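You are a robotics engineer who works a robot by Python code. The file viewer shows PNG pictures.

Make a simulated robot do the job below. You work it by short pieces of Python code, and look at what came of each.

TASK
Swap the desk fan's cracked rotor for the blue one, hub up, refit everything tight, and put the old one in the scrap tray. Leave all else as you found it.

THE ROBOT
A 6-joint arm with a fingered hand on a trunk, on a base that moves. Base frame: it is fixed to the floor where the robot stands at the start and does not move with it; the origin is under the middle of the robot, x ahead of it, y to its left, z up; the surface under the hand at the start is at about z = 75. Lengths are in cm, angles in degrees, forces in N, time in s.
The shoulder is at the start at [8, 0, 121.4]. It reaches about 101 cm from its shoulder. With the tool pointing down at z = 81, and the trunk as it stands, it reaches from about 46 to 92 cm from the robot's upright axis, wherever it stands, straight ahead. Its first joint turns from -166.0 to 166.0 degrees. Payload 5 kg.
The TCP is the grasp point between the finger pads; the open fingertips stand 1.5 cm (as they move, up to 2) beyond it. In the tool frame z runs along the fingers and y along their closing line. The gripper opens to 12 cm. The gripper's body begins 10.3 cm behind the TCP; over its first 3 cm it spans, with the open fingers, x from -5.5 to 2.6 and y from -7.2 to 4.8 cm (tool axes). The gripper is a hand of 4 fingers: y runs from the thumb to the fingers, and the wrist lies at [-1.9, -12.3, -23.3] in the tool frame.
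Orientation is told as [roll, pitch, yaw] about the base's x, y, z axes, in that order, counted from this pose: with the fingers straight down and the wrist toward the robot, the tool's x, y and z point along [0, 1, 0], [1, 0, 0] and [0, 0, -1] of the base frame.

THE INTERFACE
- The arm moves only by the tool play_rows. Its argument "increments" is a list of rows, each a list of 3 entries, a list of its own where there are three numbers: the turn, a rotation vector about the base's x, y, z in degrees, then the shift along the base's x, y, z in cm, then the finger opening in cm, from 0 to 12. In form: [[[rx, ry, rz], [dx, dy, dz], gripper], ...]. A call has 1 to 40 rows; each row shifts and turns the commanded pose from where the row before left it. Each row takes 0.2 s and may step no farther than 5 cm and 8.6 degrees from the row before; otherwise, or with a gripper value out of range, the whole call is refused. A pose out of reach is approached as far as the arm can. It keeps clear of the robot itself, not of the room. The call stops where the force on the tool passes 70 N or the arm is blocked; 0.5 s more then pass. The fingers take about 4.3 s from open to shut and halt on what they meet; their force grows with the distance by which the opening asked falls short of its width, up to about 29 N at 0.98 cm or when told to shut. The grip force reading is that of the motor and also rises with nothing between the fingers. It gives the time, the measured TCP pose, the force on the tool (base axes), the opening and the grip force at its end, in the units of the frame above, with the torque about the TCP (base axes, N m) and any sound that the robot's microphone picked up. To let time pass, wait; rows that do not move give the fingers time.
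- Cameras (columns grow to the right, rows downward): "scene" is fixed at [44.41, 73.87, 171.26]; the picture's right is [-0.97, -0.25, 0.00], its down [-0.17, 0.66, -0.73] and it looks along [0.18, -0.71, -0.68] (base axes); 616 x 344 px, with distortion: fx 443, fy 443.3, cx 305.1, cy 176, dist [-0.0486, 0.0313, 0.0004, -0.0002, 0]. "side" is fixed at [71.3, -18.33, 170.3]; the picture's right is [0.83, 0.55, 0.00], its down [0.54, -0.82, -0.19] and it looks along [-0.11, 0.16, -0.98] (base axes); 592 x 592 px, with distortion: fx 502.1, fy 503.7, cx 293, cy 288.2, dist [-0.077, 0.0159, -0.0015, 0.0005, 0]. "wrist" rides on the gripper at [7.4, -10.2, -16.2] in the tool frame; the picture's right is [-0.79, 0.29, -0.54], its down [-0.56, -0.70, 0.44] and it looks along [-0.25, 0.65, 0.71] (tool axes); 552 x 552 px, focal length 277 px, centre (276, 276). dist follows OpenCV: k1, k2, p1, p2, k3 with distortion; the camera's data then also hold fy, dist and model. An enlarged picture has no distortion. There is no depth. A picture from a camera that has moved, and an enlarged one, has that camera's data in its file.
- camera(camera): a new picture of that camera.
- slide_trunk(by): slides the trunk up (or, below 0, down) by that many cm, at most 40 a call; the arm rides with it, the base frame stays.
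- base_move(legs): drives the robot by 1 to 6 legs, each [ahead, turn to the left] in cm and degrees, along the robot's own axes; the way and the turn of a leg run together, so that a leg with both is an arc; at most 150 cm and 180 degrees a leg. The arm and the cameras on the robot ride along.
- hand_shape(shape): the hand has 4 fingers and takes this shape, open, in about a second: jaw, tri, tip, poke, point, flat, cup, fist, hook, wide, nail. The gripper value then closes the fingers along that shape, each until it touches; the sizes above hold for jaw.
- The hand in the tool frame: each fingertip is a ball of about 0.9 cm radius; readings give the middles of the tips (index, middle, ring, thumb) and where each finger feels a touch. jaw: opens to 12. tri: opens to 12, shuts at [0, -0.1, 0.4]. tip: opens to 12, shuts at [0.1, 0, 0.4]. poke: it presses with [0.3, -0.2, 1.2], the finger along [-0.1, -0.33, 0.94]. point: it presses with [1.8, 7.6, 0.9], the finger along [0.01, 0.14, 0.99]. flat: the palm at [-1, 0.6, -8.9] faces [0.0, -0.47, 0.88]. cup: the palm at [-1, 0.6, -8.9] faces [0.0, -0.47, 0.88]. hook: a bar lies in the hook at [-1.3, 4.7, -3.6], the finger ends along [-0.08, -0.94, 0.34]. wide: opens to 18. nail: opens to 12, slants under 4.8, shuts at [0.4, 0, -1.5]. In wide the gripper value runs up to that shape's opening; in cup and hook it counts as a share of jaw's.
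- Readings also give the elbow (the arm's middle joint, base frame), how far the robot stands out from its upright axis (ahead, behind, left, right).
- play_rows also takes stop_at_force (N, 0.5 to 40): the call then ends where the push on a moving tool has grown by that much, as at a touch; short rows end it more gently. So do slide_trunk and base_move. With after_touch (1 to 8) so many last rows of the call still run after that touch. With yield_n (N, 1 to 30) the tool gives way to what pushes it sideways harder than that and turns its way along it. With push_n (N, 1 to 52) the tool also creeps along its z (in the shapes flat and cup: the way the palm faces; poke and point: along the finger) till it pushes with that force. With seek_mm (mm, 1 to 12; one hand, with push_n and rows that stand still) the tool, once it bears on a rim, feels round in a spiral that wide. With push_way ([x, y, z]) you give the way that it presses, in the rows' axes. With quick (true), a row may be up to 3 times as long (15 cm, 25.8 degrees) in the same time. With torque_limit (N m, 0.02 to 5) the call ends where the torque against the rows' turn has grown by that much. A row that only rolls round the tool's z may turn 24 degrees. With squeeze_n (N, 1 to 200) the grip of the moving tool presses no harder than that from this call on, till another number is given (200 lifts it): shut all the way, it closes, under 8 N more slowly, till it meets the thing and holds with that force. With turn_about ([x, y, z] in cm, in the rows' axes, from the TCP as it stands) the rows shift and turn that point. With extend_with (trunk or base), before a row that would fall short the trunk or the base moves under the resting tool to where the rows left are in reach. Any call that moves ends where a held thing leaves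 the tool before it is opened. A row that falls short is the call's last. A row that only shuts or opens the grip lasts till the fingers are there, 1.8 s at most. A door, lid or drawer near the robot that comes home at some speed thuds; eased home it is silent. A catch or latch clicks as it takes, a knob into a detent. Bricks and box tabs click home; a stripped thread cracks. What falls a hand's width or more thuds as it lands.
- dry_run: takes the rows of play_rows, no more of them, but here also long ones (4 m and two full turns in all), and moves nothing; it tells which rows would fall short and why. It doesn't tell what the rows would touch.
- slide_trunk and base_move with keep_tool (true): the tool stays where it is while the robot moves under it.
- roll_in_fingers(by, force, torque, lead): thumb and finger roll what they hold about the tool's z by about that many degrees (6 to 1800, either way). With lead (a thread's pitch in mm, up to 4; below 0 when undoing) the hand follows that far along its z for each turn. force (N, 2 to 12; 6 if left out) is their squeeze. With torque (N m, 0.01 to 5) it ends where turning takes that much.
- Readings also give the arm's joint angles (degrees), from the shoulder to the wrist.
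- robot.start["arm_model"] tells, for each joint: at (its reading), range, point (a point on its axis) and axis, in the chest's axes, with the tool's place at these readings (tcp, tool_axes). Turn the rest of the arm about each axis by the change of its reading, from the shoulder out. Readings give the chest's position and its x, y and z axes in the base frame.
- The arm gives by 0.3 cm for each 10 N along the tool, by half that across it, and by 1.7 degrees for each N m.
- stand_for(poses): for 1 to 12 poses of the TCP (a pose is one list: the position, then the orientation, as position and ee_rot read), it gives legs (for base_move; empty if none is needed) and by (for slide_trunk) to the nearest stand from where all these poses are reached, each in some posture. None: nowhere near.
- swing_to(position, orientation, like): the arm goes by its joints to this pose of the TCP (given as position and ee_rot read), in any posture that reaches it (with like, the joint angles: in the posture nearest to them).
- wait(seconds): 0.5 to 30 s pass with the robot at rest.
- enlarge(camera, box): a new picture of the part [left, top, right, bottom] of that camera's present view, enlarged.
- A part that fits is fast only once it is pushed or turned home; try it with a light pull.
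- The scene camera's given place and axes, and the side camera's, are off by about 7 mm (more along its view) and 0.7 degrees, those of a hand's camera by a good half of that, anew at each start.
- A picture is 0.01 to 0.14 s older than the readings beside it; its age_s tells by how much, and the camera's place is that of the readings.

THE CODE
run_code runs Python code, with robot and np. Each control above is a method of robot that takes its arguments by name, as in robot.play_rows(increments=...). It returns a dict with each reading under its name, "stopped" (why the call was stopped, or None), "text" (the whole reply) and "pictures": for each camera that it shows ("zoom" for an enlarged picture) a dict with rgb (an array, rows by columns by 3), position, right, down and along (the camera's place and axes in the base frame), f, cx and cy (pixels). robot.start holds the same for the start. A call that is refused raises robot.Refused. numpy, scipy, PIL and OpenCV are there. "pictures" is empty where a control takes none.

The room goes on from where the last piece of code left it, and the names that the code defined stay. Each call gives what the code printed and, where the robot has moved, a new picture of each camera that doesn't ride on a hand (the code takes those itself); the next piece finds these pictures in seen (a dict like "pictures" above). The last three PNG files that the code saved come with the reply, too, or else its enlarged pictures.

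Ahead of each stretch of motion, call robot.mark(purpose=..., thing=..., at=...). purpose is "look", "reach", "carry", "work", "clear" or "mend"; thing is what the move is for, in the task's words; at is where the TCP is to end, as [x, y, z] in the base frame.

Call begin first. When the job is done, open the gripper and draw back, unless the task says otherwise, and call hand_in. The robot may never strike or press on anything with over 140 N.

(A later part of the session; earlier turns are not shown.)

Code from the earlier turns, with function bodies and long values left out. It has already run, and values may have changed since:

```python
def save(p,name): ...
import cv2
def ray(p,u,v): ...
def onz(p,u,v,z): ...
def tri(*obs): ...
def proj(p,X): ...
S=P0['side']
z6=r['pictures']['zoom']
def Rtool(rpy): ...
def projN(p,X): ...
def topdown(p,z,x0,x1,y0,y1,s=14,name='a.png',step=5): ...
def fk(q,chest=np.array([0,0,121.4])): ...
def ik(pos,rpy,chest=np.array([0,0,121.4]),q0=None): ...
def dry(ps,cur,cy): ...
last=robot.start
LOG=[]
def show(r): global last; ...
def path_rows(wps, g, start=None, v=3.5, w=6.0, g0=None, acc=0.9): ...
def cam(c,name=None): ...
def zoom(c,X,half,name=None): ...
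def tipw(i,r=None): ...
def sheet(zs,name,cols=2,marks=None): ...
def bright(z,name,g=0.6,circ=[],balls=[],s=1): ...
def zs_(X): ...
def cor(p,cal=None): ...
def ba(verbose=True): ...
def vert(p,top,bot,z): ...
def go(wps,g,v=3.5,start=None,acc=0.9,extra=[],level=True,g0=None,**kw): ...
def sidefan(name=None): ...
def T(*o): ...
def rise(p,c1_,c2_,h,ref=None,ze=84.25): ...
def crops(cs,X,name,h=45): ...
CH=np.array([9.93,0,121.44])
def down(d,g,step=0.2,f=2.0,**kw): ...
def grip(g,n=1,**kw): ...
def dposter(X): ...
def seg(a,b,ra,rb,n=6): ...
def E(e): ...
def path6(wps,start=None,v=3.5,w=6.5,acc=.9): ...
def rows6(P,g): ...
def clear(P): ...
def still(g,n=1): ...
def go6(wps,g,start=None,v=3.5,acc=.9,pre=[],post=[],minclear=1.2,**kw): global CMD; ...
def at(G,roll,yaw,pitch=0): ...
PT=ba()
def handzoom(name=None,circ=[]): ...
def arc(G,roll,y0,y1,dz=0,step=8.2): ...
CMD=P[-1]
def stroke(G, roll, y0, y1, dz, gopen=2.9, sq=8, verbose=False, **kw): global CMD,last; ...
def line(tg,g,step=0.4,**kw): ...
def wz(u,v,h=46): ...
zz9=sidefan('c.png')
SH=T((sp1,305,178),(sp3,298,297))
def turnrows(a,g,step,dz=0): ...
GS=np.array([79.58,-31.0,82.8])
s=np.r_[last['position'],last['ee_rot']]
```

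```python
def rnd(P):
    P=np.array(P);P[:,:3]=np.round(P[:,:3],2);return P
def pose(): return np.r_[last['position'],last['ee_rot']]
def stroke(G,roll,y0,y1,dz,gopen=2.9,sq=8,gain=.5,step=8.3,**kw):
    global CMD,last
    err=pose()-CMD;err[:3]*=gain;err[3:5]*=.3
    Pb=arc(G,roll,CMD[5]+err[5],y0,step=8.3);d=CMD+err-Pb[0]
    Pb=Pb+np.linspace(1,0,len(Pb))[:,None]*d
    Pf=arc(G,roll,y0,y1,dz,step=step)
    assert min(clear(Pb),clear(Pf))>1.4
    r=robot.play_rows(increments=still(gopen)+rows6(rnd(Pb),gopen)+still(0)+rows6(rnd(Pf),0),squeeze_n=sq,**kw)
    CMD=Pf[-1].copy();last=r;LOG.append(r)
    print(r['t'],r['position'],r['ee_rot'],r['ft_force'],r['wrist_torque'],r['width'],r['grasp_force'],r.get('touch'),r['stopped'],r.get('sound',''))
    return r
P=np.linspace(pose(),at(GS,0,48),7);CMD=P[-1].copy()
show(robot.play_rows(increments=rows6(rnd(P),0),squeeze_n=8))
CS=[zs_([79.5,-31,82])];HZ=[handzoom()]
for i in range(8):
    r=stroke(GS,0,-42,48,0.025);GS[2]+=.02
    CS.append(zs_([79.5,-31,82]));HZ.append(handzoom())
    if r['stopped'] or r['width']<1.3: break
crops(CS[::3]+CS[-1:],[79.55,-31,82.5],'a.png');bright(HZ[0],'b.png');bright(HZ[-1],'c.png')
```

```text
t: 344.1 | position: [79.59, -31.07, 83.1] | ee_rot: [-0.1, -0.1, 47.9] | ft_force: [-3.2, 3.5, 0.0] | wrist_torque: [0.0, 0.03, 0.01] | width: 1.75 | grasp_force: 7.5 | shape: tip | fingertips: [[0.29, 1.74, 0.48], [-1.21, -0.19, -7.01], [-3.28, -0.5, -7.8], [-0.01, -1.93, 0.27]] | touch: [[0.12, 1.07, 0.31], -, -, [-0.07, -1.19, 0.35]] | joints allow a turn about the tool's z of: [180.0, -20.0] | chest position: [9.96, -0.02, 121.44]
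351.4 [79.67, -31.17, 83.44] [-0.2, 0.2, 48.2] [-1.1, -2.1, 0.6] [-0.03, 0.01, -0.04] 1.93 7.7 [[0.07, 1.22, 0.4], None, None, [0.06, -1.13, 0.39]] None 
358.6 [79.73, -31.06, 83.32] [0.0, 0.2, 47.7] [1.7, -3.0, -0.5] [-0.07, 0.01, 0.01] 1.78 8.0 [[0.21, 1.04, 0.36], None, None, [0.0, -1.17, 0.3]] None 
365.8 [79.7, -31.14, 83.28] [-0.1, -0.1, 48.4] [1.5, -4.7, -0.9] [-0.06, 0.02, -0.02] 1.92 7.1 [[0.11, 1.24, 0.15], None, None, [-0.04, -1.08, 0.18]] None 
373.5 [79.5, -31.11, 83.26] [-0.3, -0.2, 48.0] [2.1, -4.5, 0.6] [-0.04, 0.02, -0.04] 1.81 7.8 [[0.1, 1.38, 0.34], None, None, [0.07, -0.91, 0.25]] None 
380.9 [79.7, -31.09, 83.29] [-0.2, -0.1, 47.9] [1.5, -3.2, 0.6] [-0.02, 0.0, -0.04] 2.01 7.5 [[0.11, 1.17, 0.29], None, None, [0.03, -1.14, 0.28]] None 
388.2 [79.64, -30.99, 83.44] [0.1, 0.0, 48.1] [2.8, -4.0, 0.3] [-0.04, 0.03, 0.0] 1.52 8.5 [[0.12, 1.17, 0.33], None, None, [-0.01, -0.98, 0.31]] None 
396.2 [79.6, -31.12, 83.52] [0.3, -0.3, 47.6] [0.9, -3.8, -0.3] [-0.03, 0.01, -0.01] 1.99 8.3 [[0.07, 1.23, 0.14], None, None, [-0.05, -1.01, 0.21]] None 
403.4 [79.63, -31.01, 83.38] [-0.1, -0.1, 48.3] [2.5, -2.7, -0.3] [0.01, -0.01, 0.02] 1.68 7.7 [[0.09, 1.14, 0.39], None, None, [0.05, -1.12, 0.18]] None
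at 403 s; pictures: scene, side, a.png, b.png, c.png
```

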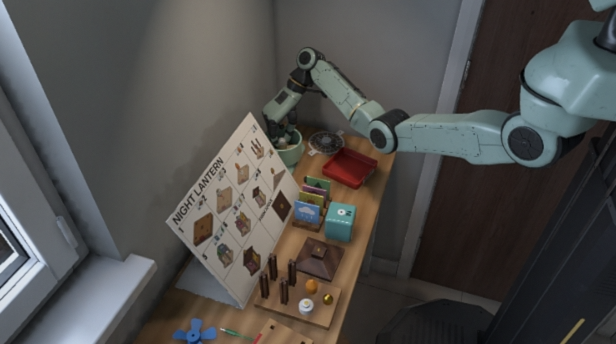

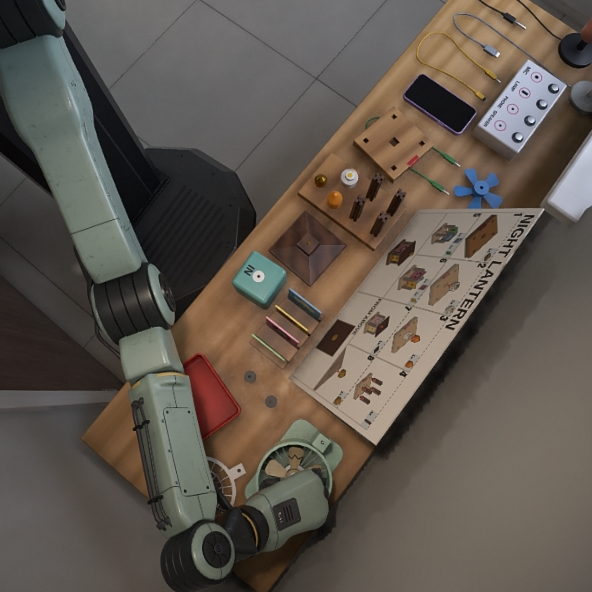

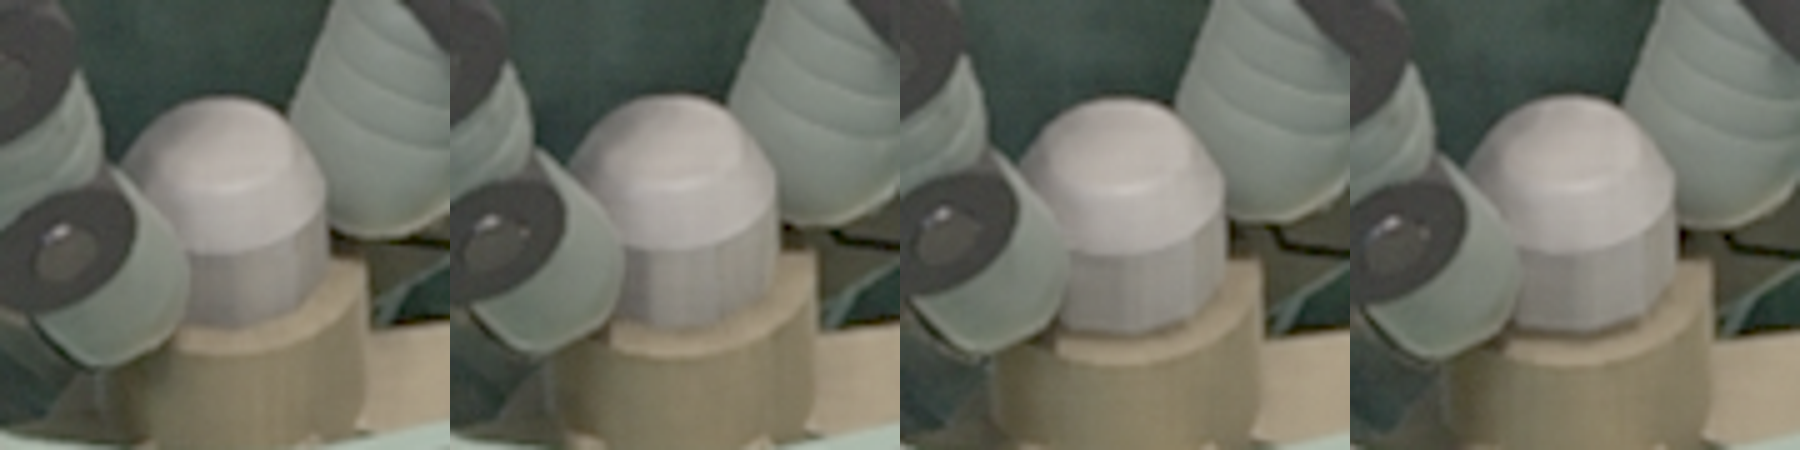

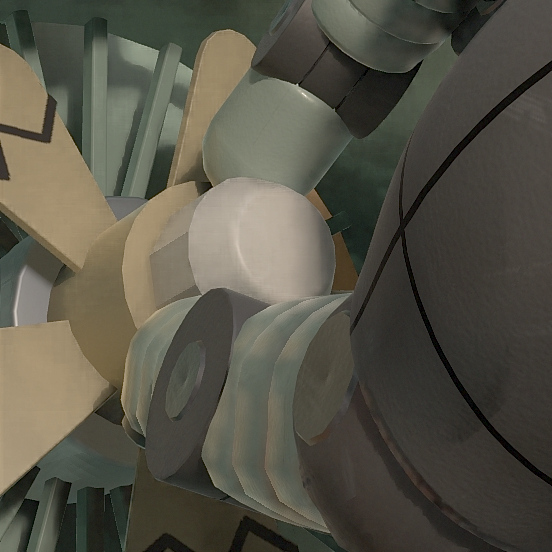

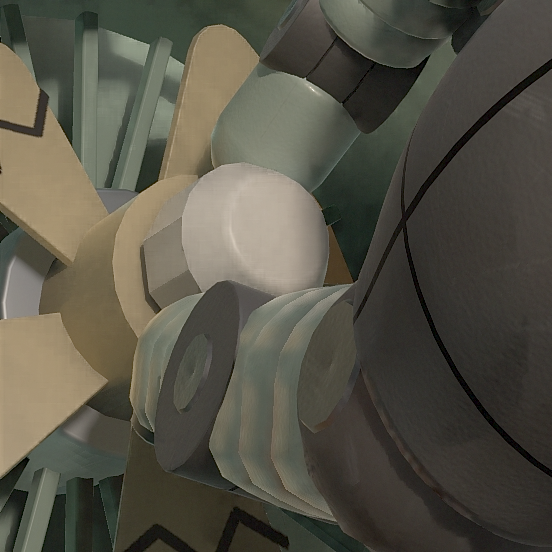

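```python
zz11=sidefan('a.png')
def match(a,b,uv,h=14,s=20):
    u,v=map(int,uv);A=cv2.cvtColor(a['rgb'],cv2.COLOR_RGB2GRAY).astype(np.float32);B=cv2.cvtColor(b['rgb'],cv2.COLOR_RGB2GRAY).astype(np.float32)
    m=cv2.matchTemplate(B[v-h-s:v+h+s+1,u-h-s:u+h+s+1],A[v-h:v+h+1,u-h:u+h+1],cv2.TM_CCOEFF_NORMED)
    m2=cv2.resize(m,None,fx=8,fy=8,interpolation=cv2.INTER_CUBIC);j,i=np.unravel_index(m2.argmax(),m2.shape)
    return np.array(uv)+[(i+.5)/8-.5-s,(j+.5)/8-.5-s],m.max()
for uv,z in [((439,149.5),85.2),((315,205),80),((500,165),76)]:
    q,sc=match(zz9,zz11,uv,h=22);print(q,sc,onz(cor(zz11),*q,z)-onz(cor(zz9),*uv,z))
```

```text
[440.81 146.06] 0.94337887 [-0.01  0.14  0.  ]
[318.06 203.31] 0.9800074 [0.07 0.12 0.  ]
[502.31 161.44] 0.9903295 [0.   0.17 0.  ]
at 403 s; pictures: a.png
```

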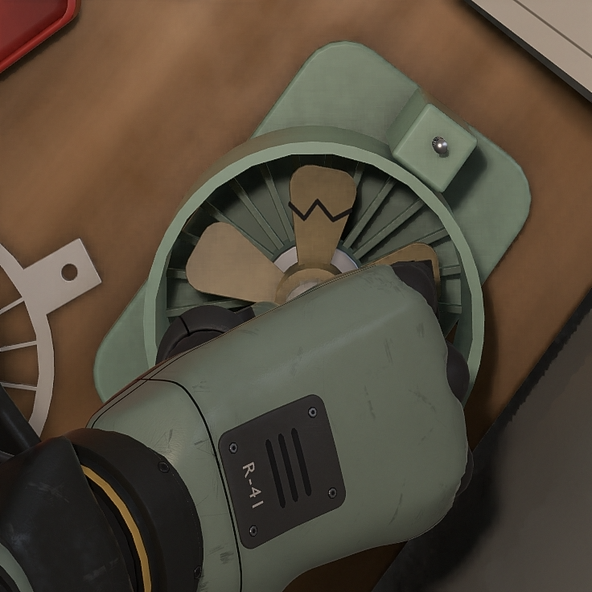

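```python
GS[:2]=[79.7,-30.92]
for i in range(4):
    r=stroke(GS,0,-42,48,0.025);GS[2]+=.02
    CS.append(zs_([79.5,-31,82]));HZ.append(handzoom())
    if r['stopped'] or r['width']<1.3: break
else:
    r=show(robot.play_rows(increments=[[[0,0,0],[0,0,.12],0]]*5,stop_at_force=2.5))
CS.append(zs_([79.5,-31,82]))
crops(CS[-4:],[79.55,-31,82.5],'a.png');handzoom('b.png')
```

```text
410.6 [79.73, -30.88, 83.39] [-0.1, 0.3, 47.6] [-0.7, -3.1, -0.5] [-0.02, -0.02, -0.02] 1.76 8.1 [[0.14, 1.15, 0.28], None, None, [0.08, -1.21, 0.11]] None 
417.8 [79.75, -30.91, 83.4] [-0.1, 0.2, 48.2] [0.1, -1.9, -0.1] [-0.02, -0.01, 0.02] 1.84 8.2 [[0.06, 1.19, 0.22], None, None, [-0.04, -1.15, 0.13]] None 
424.8 [79.63, -30.87, 83.28] [0.0, -0.1, 47.8] [-0.1, -2.9, -0.2] [-0.03, 0.01, 0.0] 1.88 7.7 [[0.09, 1.07, 0.35], None, None, [0.03, -1.14, 0.14]] None 
431.9 [79.81, -30.94, 83.46] [0.0, -0.1, 48.1] [-0.3, -0.1, -1.6] [-0.01, 0.04, 0.0] 2.06 8.3 [[0.2, 1.09, 0.2], None, None, [0.12, -1.18, 0.31]] None 
t: 433.3 | position: [79.81, -30.84, 84.28] | ee_rot: [0.0, -0.2, 47.9] | ft_force: [-0.5, 0.6, -0.6] | wrist_torque: [-0.01, 0.03, 0.01] | width: 2.02 | grasp_force: 8.3 | shape: tip | fingertips: [[0.22, 1.63, 0.47], [-1.08, -0.34, -6.89], [-3.3, -0.56, -7.8], [0.14, -1.93, 0.23]] | touch: [[0.15, 1.2, 0.33], -, -, [0.04, -1.21, 0.27]] | joints allow a turn about the tool's z of: [190.0, -20.0] | chest position: [9.9, -0.04, 121.41]
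at 433 s; pictures: scene, side, a.png, b.png
```

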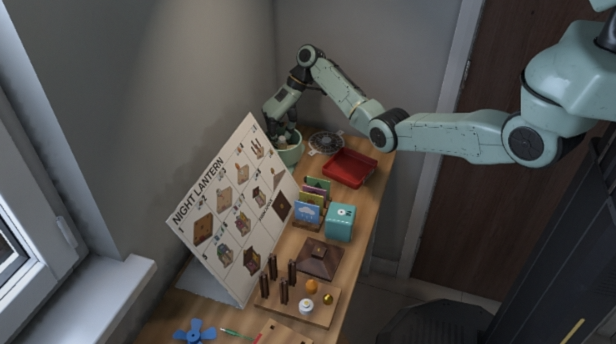

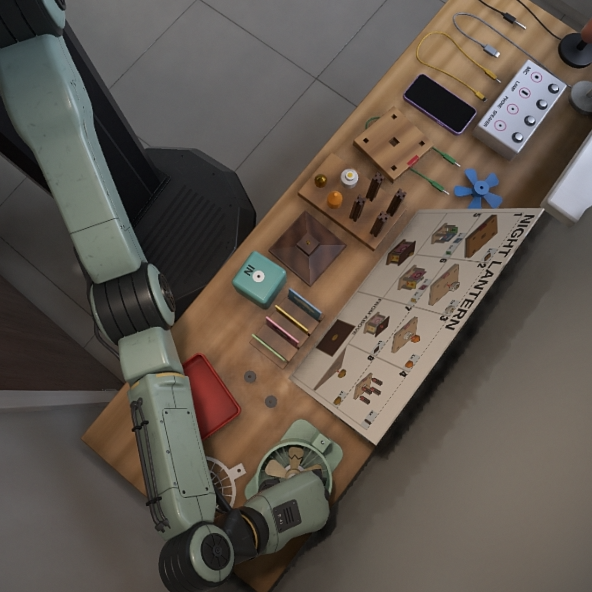

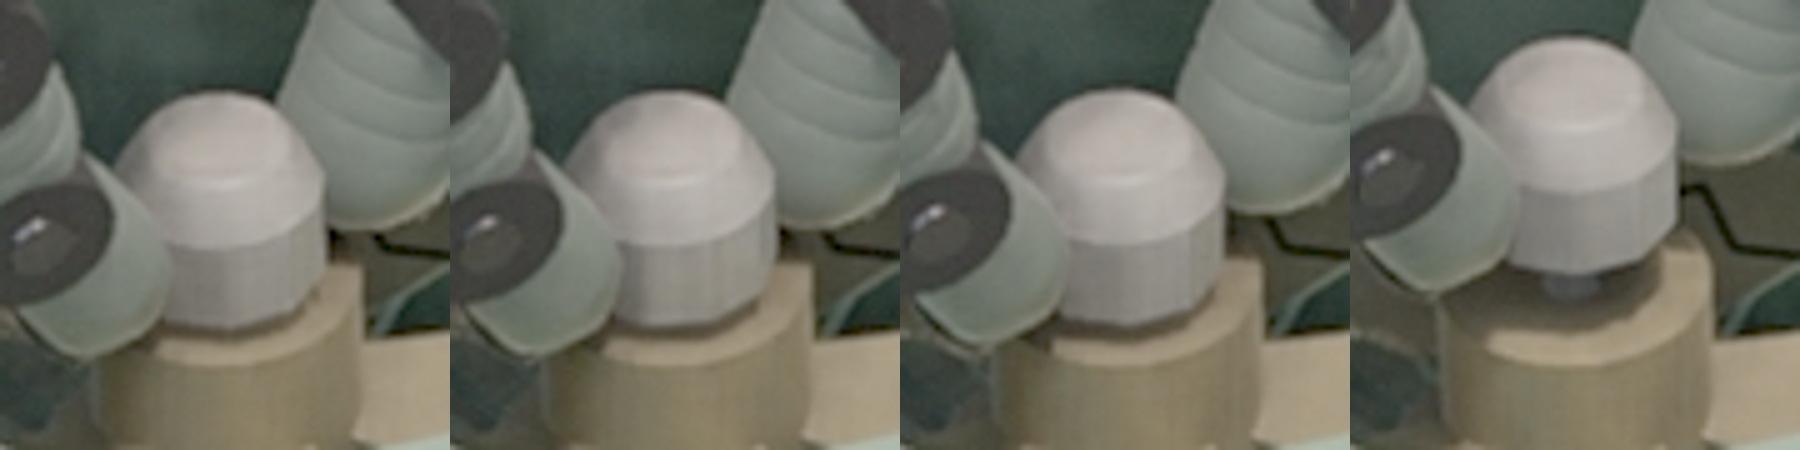

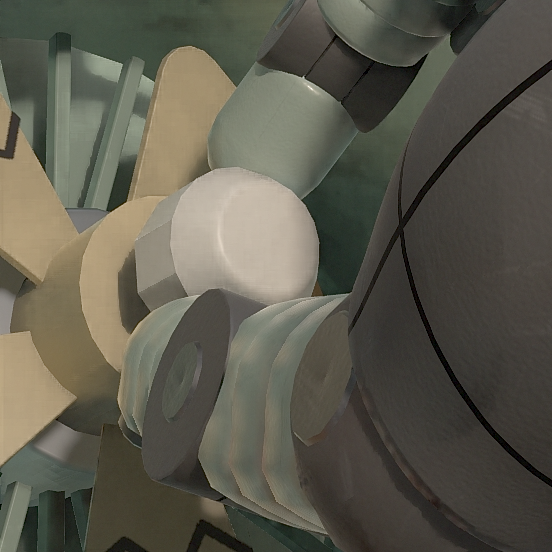

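```python
PC_=np.array([57.6,-19.7])
robot.mark(purpose='carry',thing="rotor's spinner nut",at=[*PC_,76.6])
p=np.array(last['position'])
go6([[p[0],p[1],86.2,0,0,48],[78,-30.3,88,0,0,38],[70,-26.5,87.6,0,0,12],[60,-21,82.5,0,0,-11],[*PC_,77.6,0,0,-15]],0,v=3.2,acc=.6)
r=down(1.4,0,step=.2,f=2)
sp5=handzoom('a.png');zz12=sidefan('b.png');c14=zs_([79.5,-31,82]);bright(c14,'c.png',s=2,g=.8)
```

```text
t: 437.0 | position: [57.51, -19.84, 77.58] | ee_rot: [0.2, 0.4, -14.8] | ft_force: [0.8, -0.9, 0.4] | wrist_torque: [-0.03, 0.03, -0.02] | width: 1.94 | grasp_force: 8.5 | shape: tip | fingertips: [[0.1, 1.77, 0.42], [-1.08, -0.34, -6.89], [-3.3, -0.56, -7.8], [0.14, -1.93, 0.23]] | touch: [[0.17, 1.11, 0.32], -, -, [0.1, -1.09, 0.28]] | joints allow a turn about the tool's z of: [70.0, -50.0] | chest position: [9.91, -0.03, 121.41]
t: 438.8 | position: [57.47, -19.79, 76.57] | ee_rot: [0.2, 0.3, -14.8] | ft_force: [0.0, -0.6, -0.1] | wrist_torque: [0.04, 0.0, 0.03] | width: 1.92 | grasp_force: 8.3 | shape: tip | fingertips: [[0.04, 1.63, 0.55], [-1.08, -0.34, -6.89], [-3.3, -0.56, -7.8], [0.14, -1.93, 0.23]] | touch: [[0.17, 1.15, 0.54], -, -, [0.11, -1.13, 0.3]] | joints allow a turn about the tool's z of: [70.0, -50.0] | chest position: [9.88, -0.02, 121.41] | stopped in row 6: the force on the tool changed by as much as was asked; the commanded pose now lies on the row's line, as far along as the tool got
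at 439 s; pictures: scene, side, a.png, b.png, c.png
```

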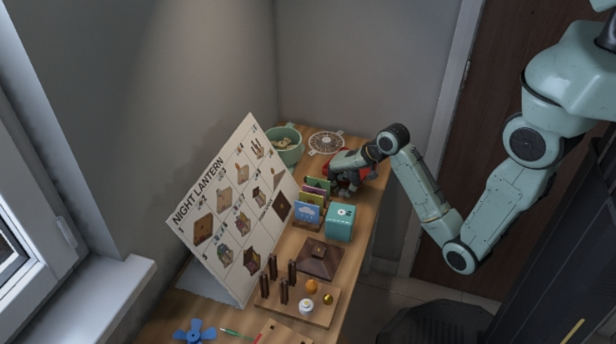

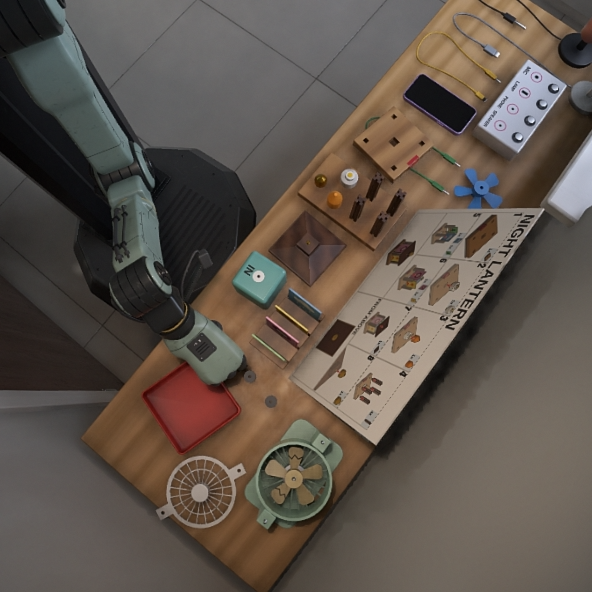

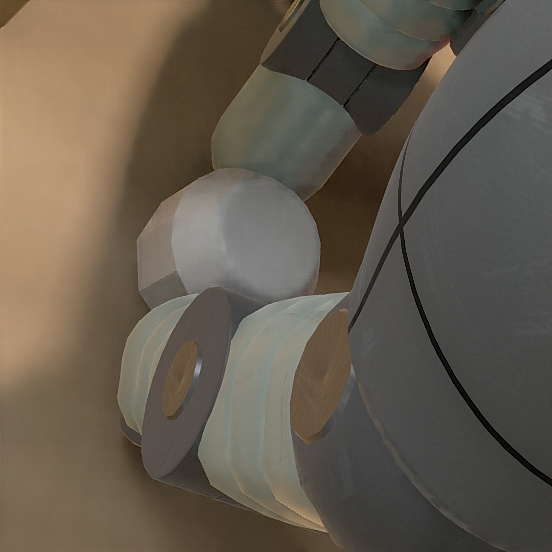

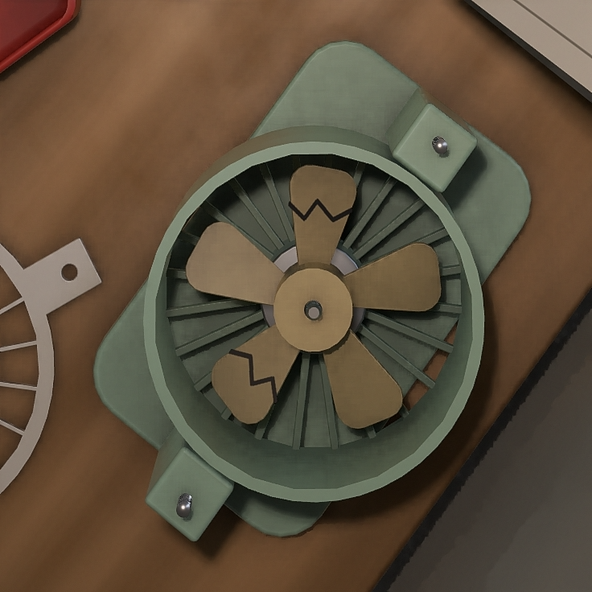

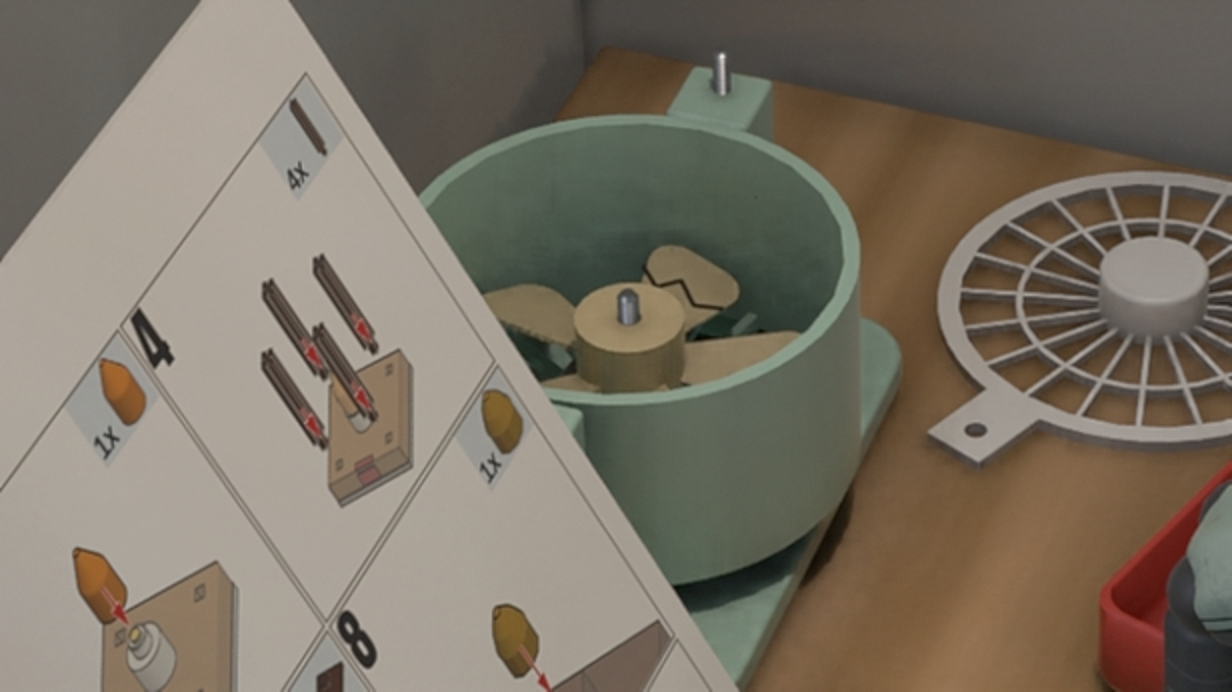

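```python
SHAFT=T((zz12,313.5,313.5),(c14,313.7,147));HUB2=T((zz12,313,310),(c14,314.3,160));print(SHAFT,HUB2)
print('blade',T((zz12,338,224),(c14,344,172)),T((zz12,231,351),(c14,361.5,154)),T((zz12,275,401),(c14,322,134.5)))
GH=np.array([79.66,-30.87,81.45])
robot.mark(purpose='clear',thing="rotor's spinner nut",at=last['position'])
grip(3.1)
sp6=handzoom()
tg=at(GH,0,-10)
robot.mark(purpose='reach',thing="cracked rotor",at=tg[:3].tolist())
go6([[57.7,-19.9,80,0,0,-15],[68,-25,87.3,0,0,-13],[77.8,-30,87.8,0,0,-10],at(GH+[0,0,2.8],0,-10)],3.7)
o1=handzoom('a.png',[(HUB2[0],1.5),(SHAFT[0],.2)])
```

```text
(array([ 79.63, -30.91,  82.68]), [0.01, 0.01]) (array([ 79.64, -30.94,  81.75]), [0.0, 0.0])
blade (array([ 77.78, -27.77,  83.85]), [0.77, 0.77]) (array([ 77.99, -34.22,  79.94]), [0.02, 0.02]) (array([ 80.38, -34.69,  80.47]), [0.01, 0.01])
t: 440.1 | position: [57.48, -19.79, 76.56] | ee_rot: [0.2, 0.3, -14.8] | ft_force: [-0.5, -0.2, 0.1] | mean force: [-0.02, 0.12, 0.79] | wrist_torque: [0.03, -0.01, 0.0] | width: 3.1 | grasp_force: 0.1 | shape: tip | fingertips: [[0.04, 2.49, 0.46], [-1.08, -0.34, -6.89], [-3.3, -0.56, -7.8], [-0.03, -2.47, 0.28]] | touch: [[0.34, 2.66, 1.6], -, -, -] | joints allow a turn about the tool's z of: [70.0, -50.0] | chest position: [9.89, -0.03, 121.41]
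t: 443.1 | position: [79.74, -30.84, 84.82] | ee_rot: [0.0, 0.0, -10.4] | ft_force: [-0.6, -0.2, 0.0] | wrist_torque: [-0.01, 0.0, 0.01] | width: 3.7 | grasp_force: 0.1 | shape: tip | fingertips: [[0.01, 2.85, 0.46], [-1.13, -0.5, -5.67], [-3.31, -0.8, -6.46], [-0.04, -2.78, 0.27]] | joints allow a turn about the tool's z of: [130.0, -80.0] | chest position: [9.92, -0.04, 121.41]
at 443 s; pictures: scene, side, a.png
```

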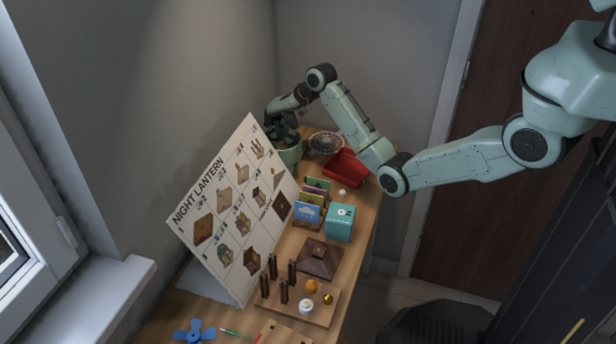

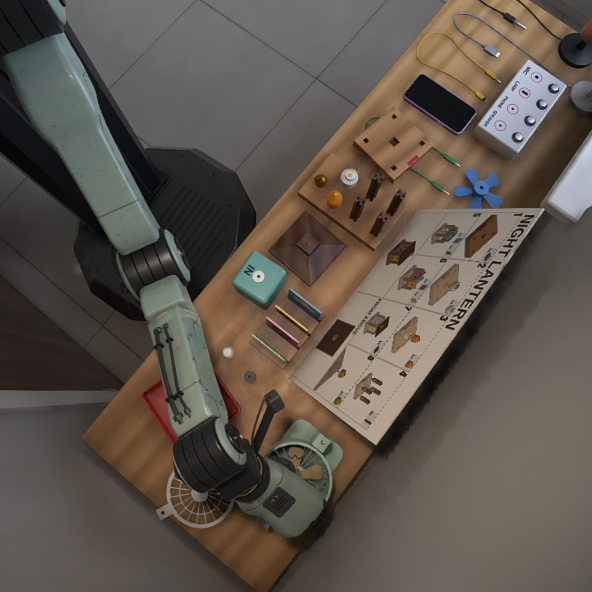

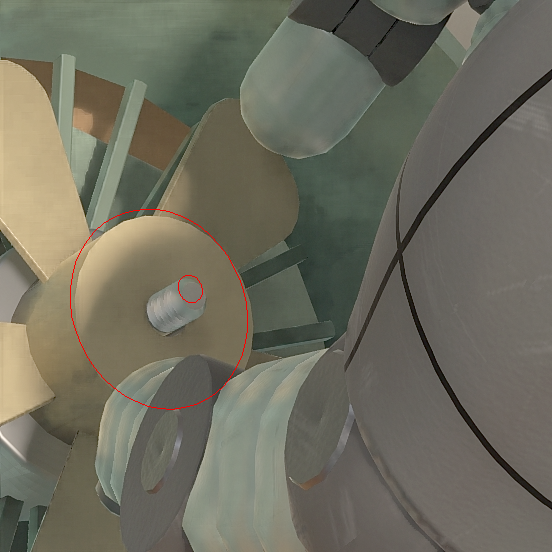

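```python
GH=np.array([79.63,-30.95,81.45])
line(at(GH,0,-10),3.7,step=.45,stop_at_force=2.5)
grip(0,squeeze_n=10)
ROT0=pose();o2=handzoom('a.png',[(HUB2[0],1.5),(SHAFT[0],.2)])
TR=np.mean([onz(cor(S),*uv,78) for uv in [(143,395),(200,354),(241,410),(183,453)]],axis=0);print(TR)
robot.mark(purpose='carry',thing="cracked rotor",at=[TR[0],TR[1],78.6])
r=show(robot.play_rows(increments=[[[0,0,0],[0,0,.45],0]]*10,stop_at_force=6))
o3=handzoom('b.png');c15=zs_([79.5,-31,84]);bright(c15,'c.png',s=2,g=.8)
```

```text
t: 445.3 | position: [79.51, -30.93, 82.01] | ee_rot: [0.0, -0.2, -9.9] | ft_force: [0.1, 0.2, 1.1] | wrist_torque: [-0.02, -0.04, -0.02] | width: 3.7 | grasp_force: 0.1 | shape: tip | fingertips: [[0.01, 2.7, 0.49], [-1.13, -0.5, -5.67], [-3.31, -0.8, -6.46], [-0.04, -2.78, 0.27]] | touch: [[0.24, 3.08, 1.54], -, -, -] | joints allow a turn about the tool's z of: [130.0, -70.0] | chest position: [9.89, -0.03, 121.41] | stopped in row 7: the force on the tool changed by as much as was asked; the commanded pose now lies on the row's line, as far along as the tool got
t: 446.8 | position: [79.56, -30.93, 82.03] | ee_rot: [0.0, -0.3, -9.9] | ft_force: [1.0, 0.4, 0.5] | mean force: [0.77, 0.26, 0.73] | wrist_torque: [-0.03, -0.04, -0.02] | width: 2.5 | grasp_force: 9.9 | shape: tip | fingertips: [[0.1, 2.26, 0.56], [-1.09, -0.4, -6.29], [-3.26, -0.83, -7.18], [-0.03, -2.22, 0.28]] | touch: [[0.32, 1.69, 0.73], -, -, [-0.09, -1.42, 0.36]] | joints allow a turn about the tool's z of: [130.0, -70.0] | chest position: [9.91, -0.03, 121.41]
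[ 57.24 -30.74  78.  ]
t: 449.2 | position: [79.47, -31.08, 86.41] | ee_rot: [0.0, -0.2, -9.9] | ft_force: [-0.1, -0.2, -0.1] | wrist_torque: [0.03, 0.0, -0.03] | width: 2.43 | grasp_force: 9.9 | shape: tip | fingertips: [[0.1, 2.26, 0.56], [-1.15, -0.15, -6.91], [-3.34, -0.6, -7.83], [-0.03, -2.22, 0.28]] | touch: [[0.38, 1.61, 0.51], -, -, [-0.07, -1.5, 0.38]] | joints allow a turn about the tool's z of: [110.0, -80.0] | chest position: [9.9, -0.04, 121.41]
at 449 s; pictures: scene, side, a.png, b.png, c.png
```

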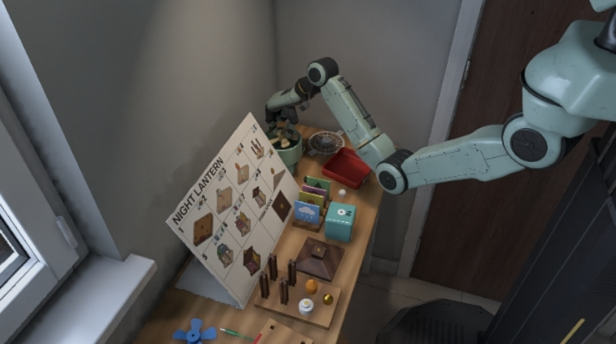

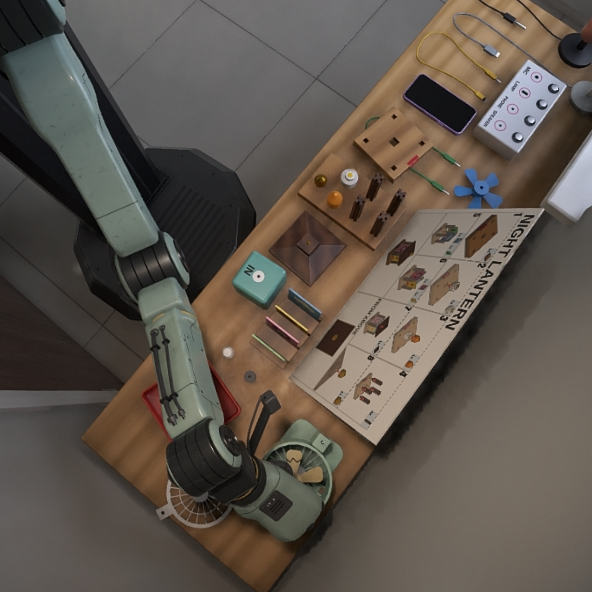

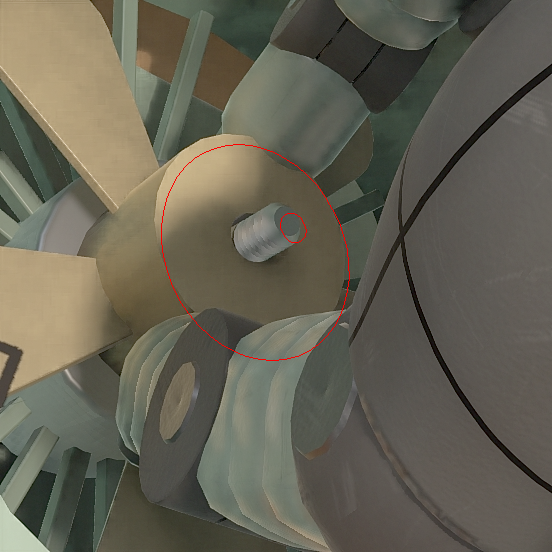

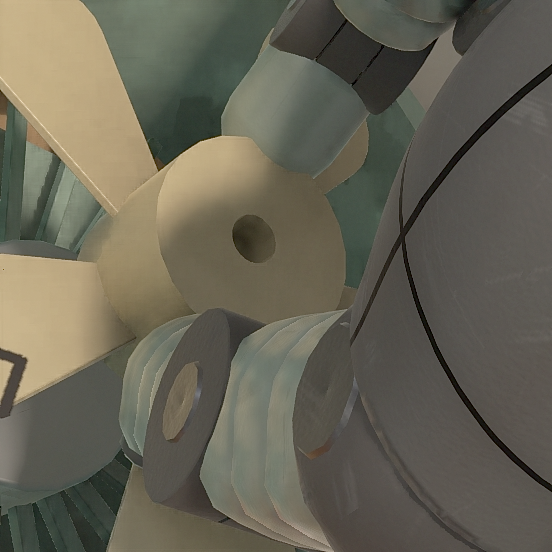

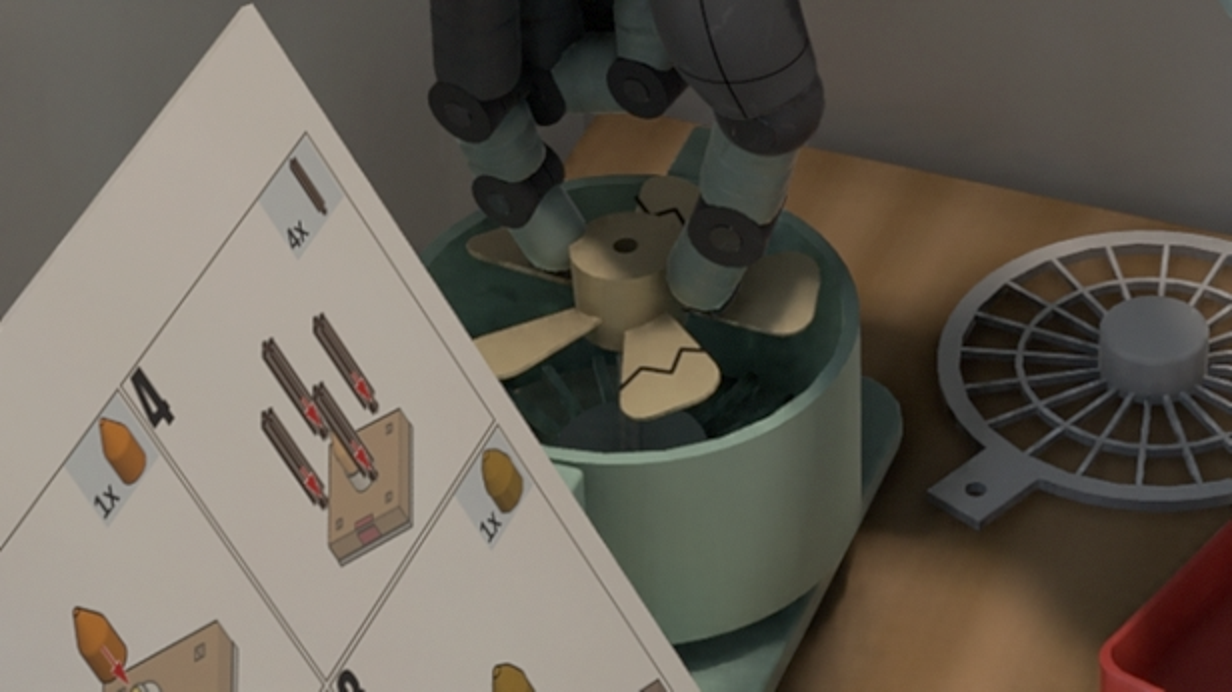

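```python
p=np.array(last['position'])
go6([[p[0]-.2,p[1],88.3,0,0,-10],[76,-31,89,0,0,-11],[67,-30.8,88.3,0,0,-14],[58.5,-30.75,84,0,0,-17],[TR[0],TR[1],79.2,0,0,-18]],0,v=3,acc=.6)
w10=cam('wrist','a.png')
r=down(1.8,0,step=.25,f=2)
zz13=sidefan('b.png');c16=zs_([79.5,-31,82]);bright(c16,'c.png',s=2,g=.8)
```

```text
t: 452.5 | position: [57.27, -30.67, 79.15] | ee_rot: [0.1, 0.2, -17.7] | ft_force: [-0.2, 0.3, -0.1] | wrist_torque: [0.03, 0.0, 0.01] | width: 2.46 | grasp_force: 9.9 | shape: tip | fingertips: [[0.03, 2.08, 0.51], [-1.15, -0.15, -6.91], [-3.31, -0.54, -7.75], [0.07, -2.18, 0.28]] | touch: [[0.23, 1.59, 0.46], -, -, [0.06, -1.36, 0.37]] | joints allow a turn about the tool's z of: [80.0, -50.0] | chest position: [9.9, -0.03, 121.41]
t: 454.6 | position: [57.3, -30.7, 78.0] | ee_rot: [0.1, 0.2, -17.7] | ft_force: [-0.1, 0.7, 0.1] | wrist_torque: [0.0, -0.03, 0.01] | width: 2.46 | grasp_force: 9.6 | shape: tip | fingertips: [[0.03, 2.08, 0.51], [-1.15, -0.15, -6.91], [-3.31, -0.54, -7.75], [-0.06, -2.19, 0.32]] | touch: [[0.32, 1.55, 0.62], -, -, [-0.06, -1.37, 0.41]] | joints allow a turn about the tool's z of: [80.0, -50.0] | chest position: [9.88, -0.02, 121.41] | stopped in row 8: the force on the tool changed by as much as was asked; the commanded pose now lies on the row's line, as far along as the tool got
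at 455 s; pictures: scene, side, a.png, b.png, c.png
```

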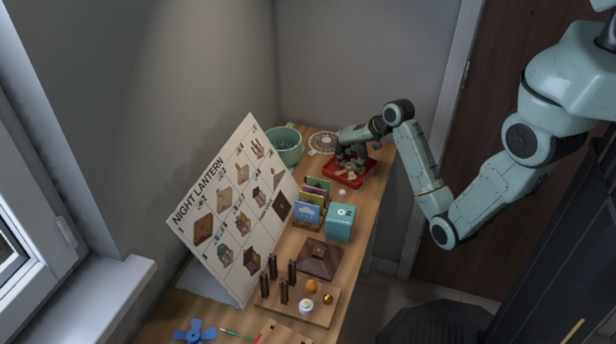

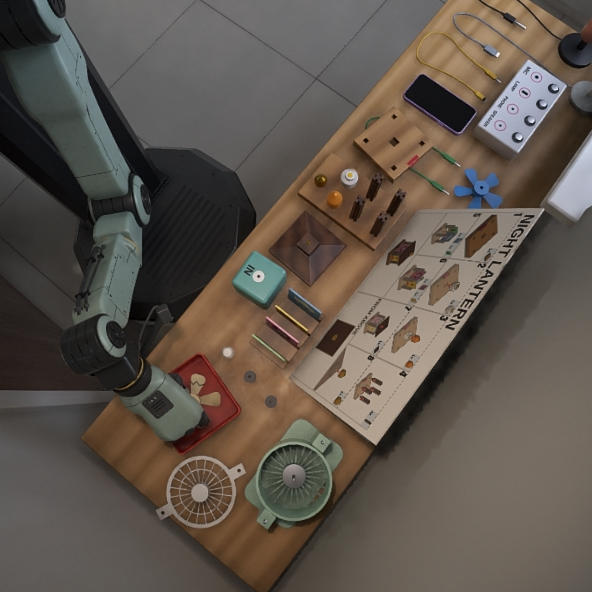

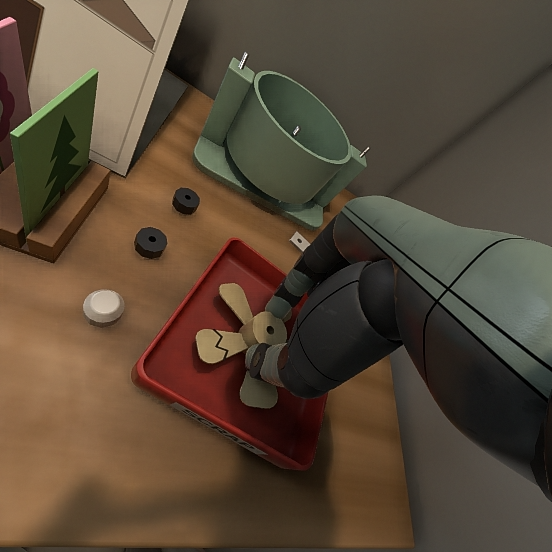

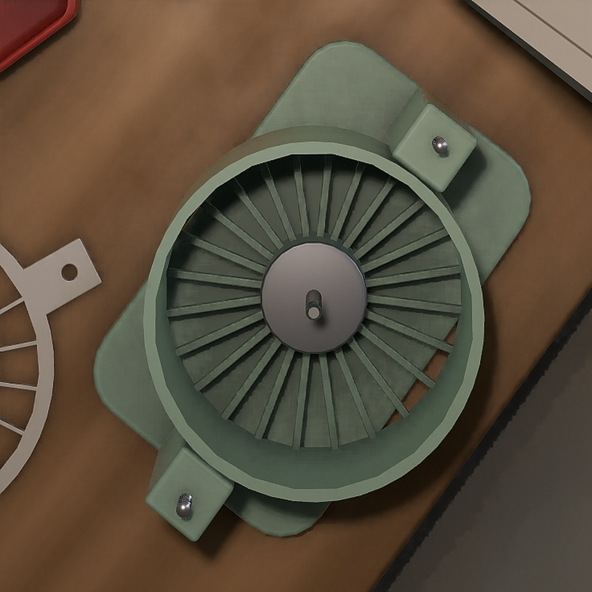

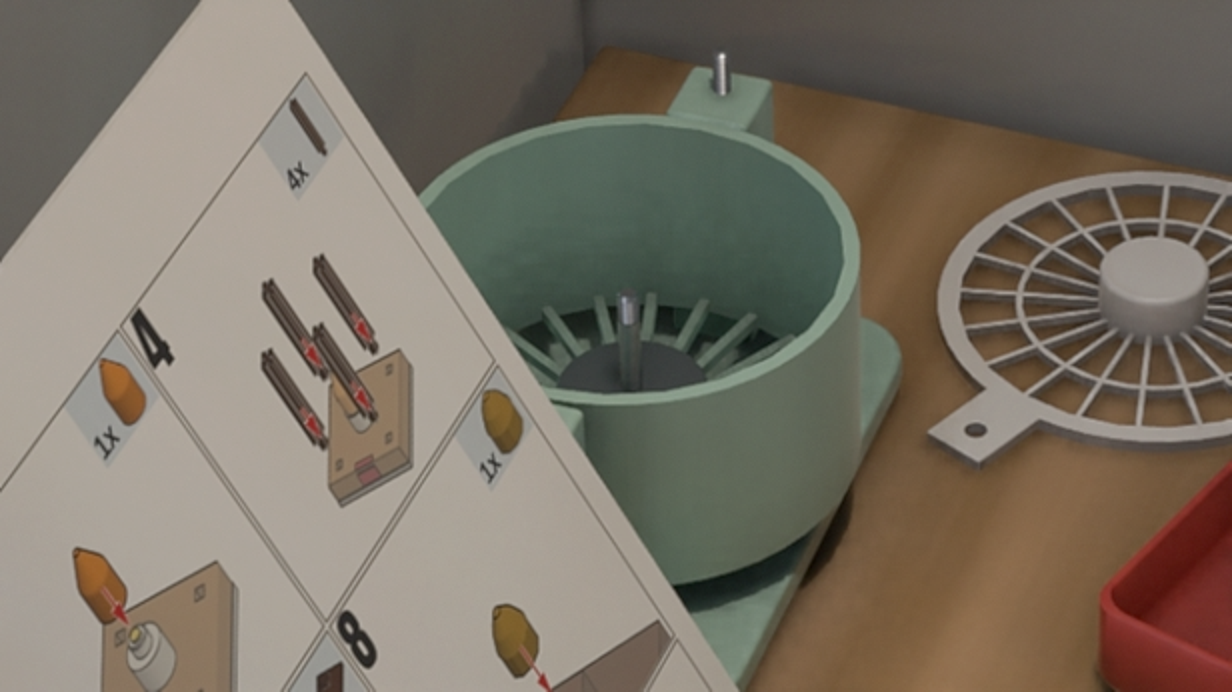

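```python
nA=zoom('wrist',[69.2,-22.6,76],46);nB=zoom('wrist',[63.3,-21.2,76],46);nC=zoom('wrist',[57.5,-19.7,76],46)
zsn=zoom('side',[63.5,-21,76],49)
sheet([nA,nB,nC,zsn],'a.png',cols=2)
b1=zoom('side',PT['blue'],49);b2=zs_(PT['blue'])
p1=zoom('side',[65,20,82],49);p2=zs_([65,20,82])
sheet([b1,b2,p1,p2],'b.png',cols=2)
bright(cor(z6),'c.png',circ=[(PT['blue'],1.5),(PT['blue']-[0,0,2.4],1.5),(PT['blue']-[0,0,1.7],5.1)])
P=path6([[57.5,-30.6,81.5,0,0,-17],[64,-23,89.5,0,0,-13],[70,-8,92,0,0,-4],[71.5,15,92,0,0,8],[75,29,90.5,0,0,14],[80.3,34.3,85,0,0,16],[80.7,34.6,81,0,0,16]],v=4.5)
print(len(P),clear(P),robot.dry_run(increments=rows6(P,4))['text'])
print([int(ik(p[:3],p[3:],CH,q0=[0,30,0,100,0,-90,0])[0][5]) for p in P])
```

```text
24 3.2282647956901833 would fall short: row 11 (row 11: joint 5 at its end (1 is at the shoulder); short by 4.5 cm and 2.0 degrees; another posture of the arm reaches the last pose; with extend_with the robot looks for a place from which the rows are in reach)
fingertips at the last pose, as now bent (base frame): [[82.7, 35.3, 80.5], [80.8, 33.5, 87.9], [81.1, 31.3, 88.8], [78.6, 34.0, 80.7]]
[-97, -98, -101, -105, -108, -111, -113, -114, -115, -115, -116, -116, -115, -115, -114, -112, -110, -107, -102, -96, -90, -86, -83, -82]
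at 455 s; pictures: scene, side, a.png, b.png, c.png
```

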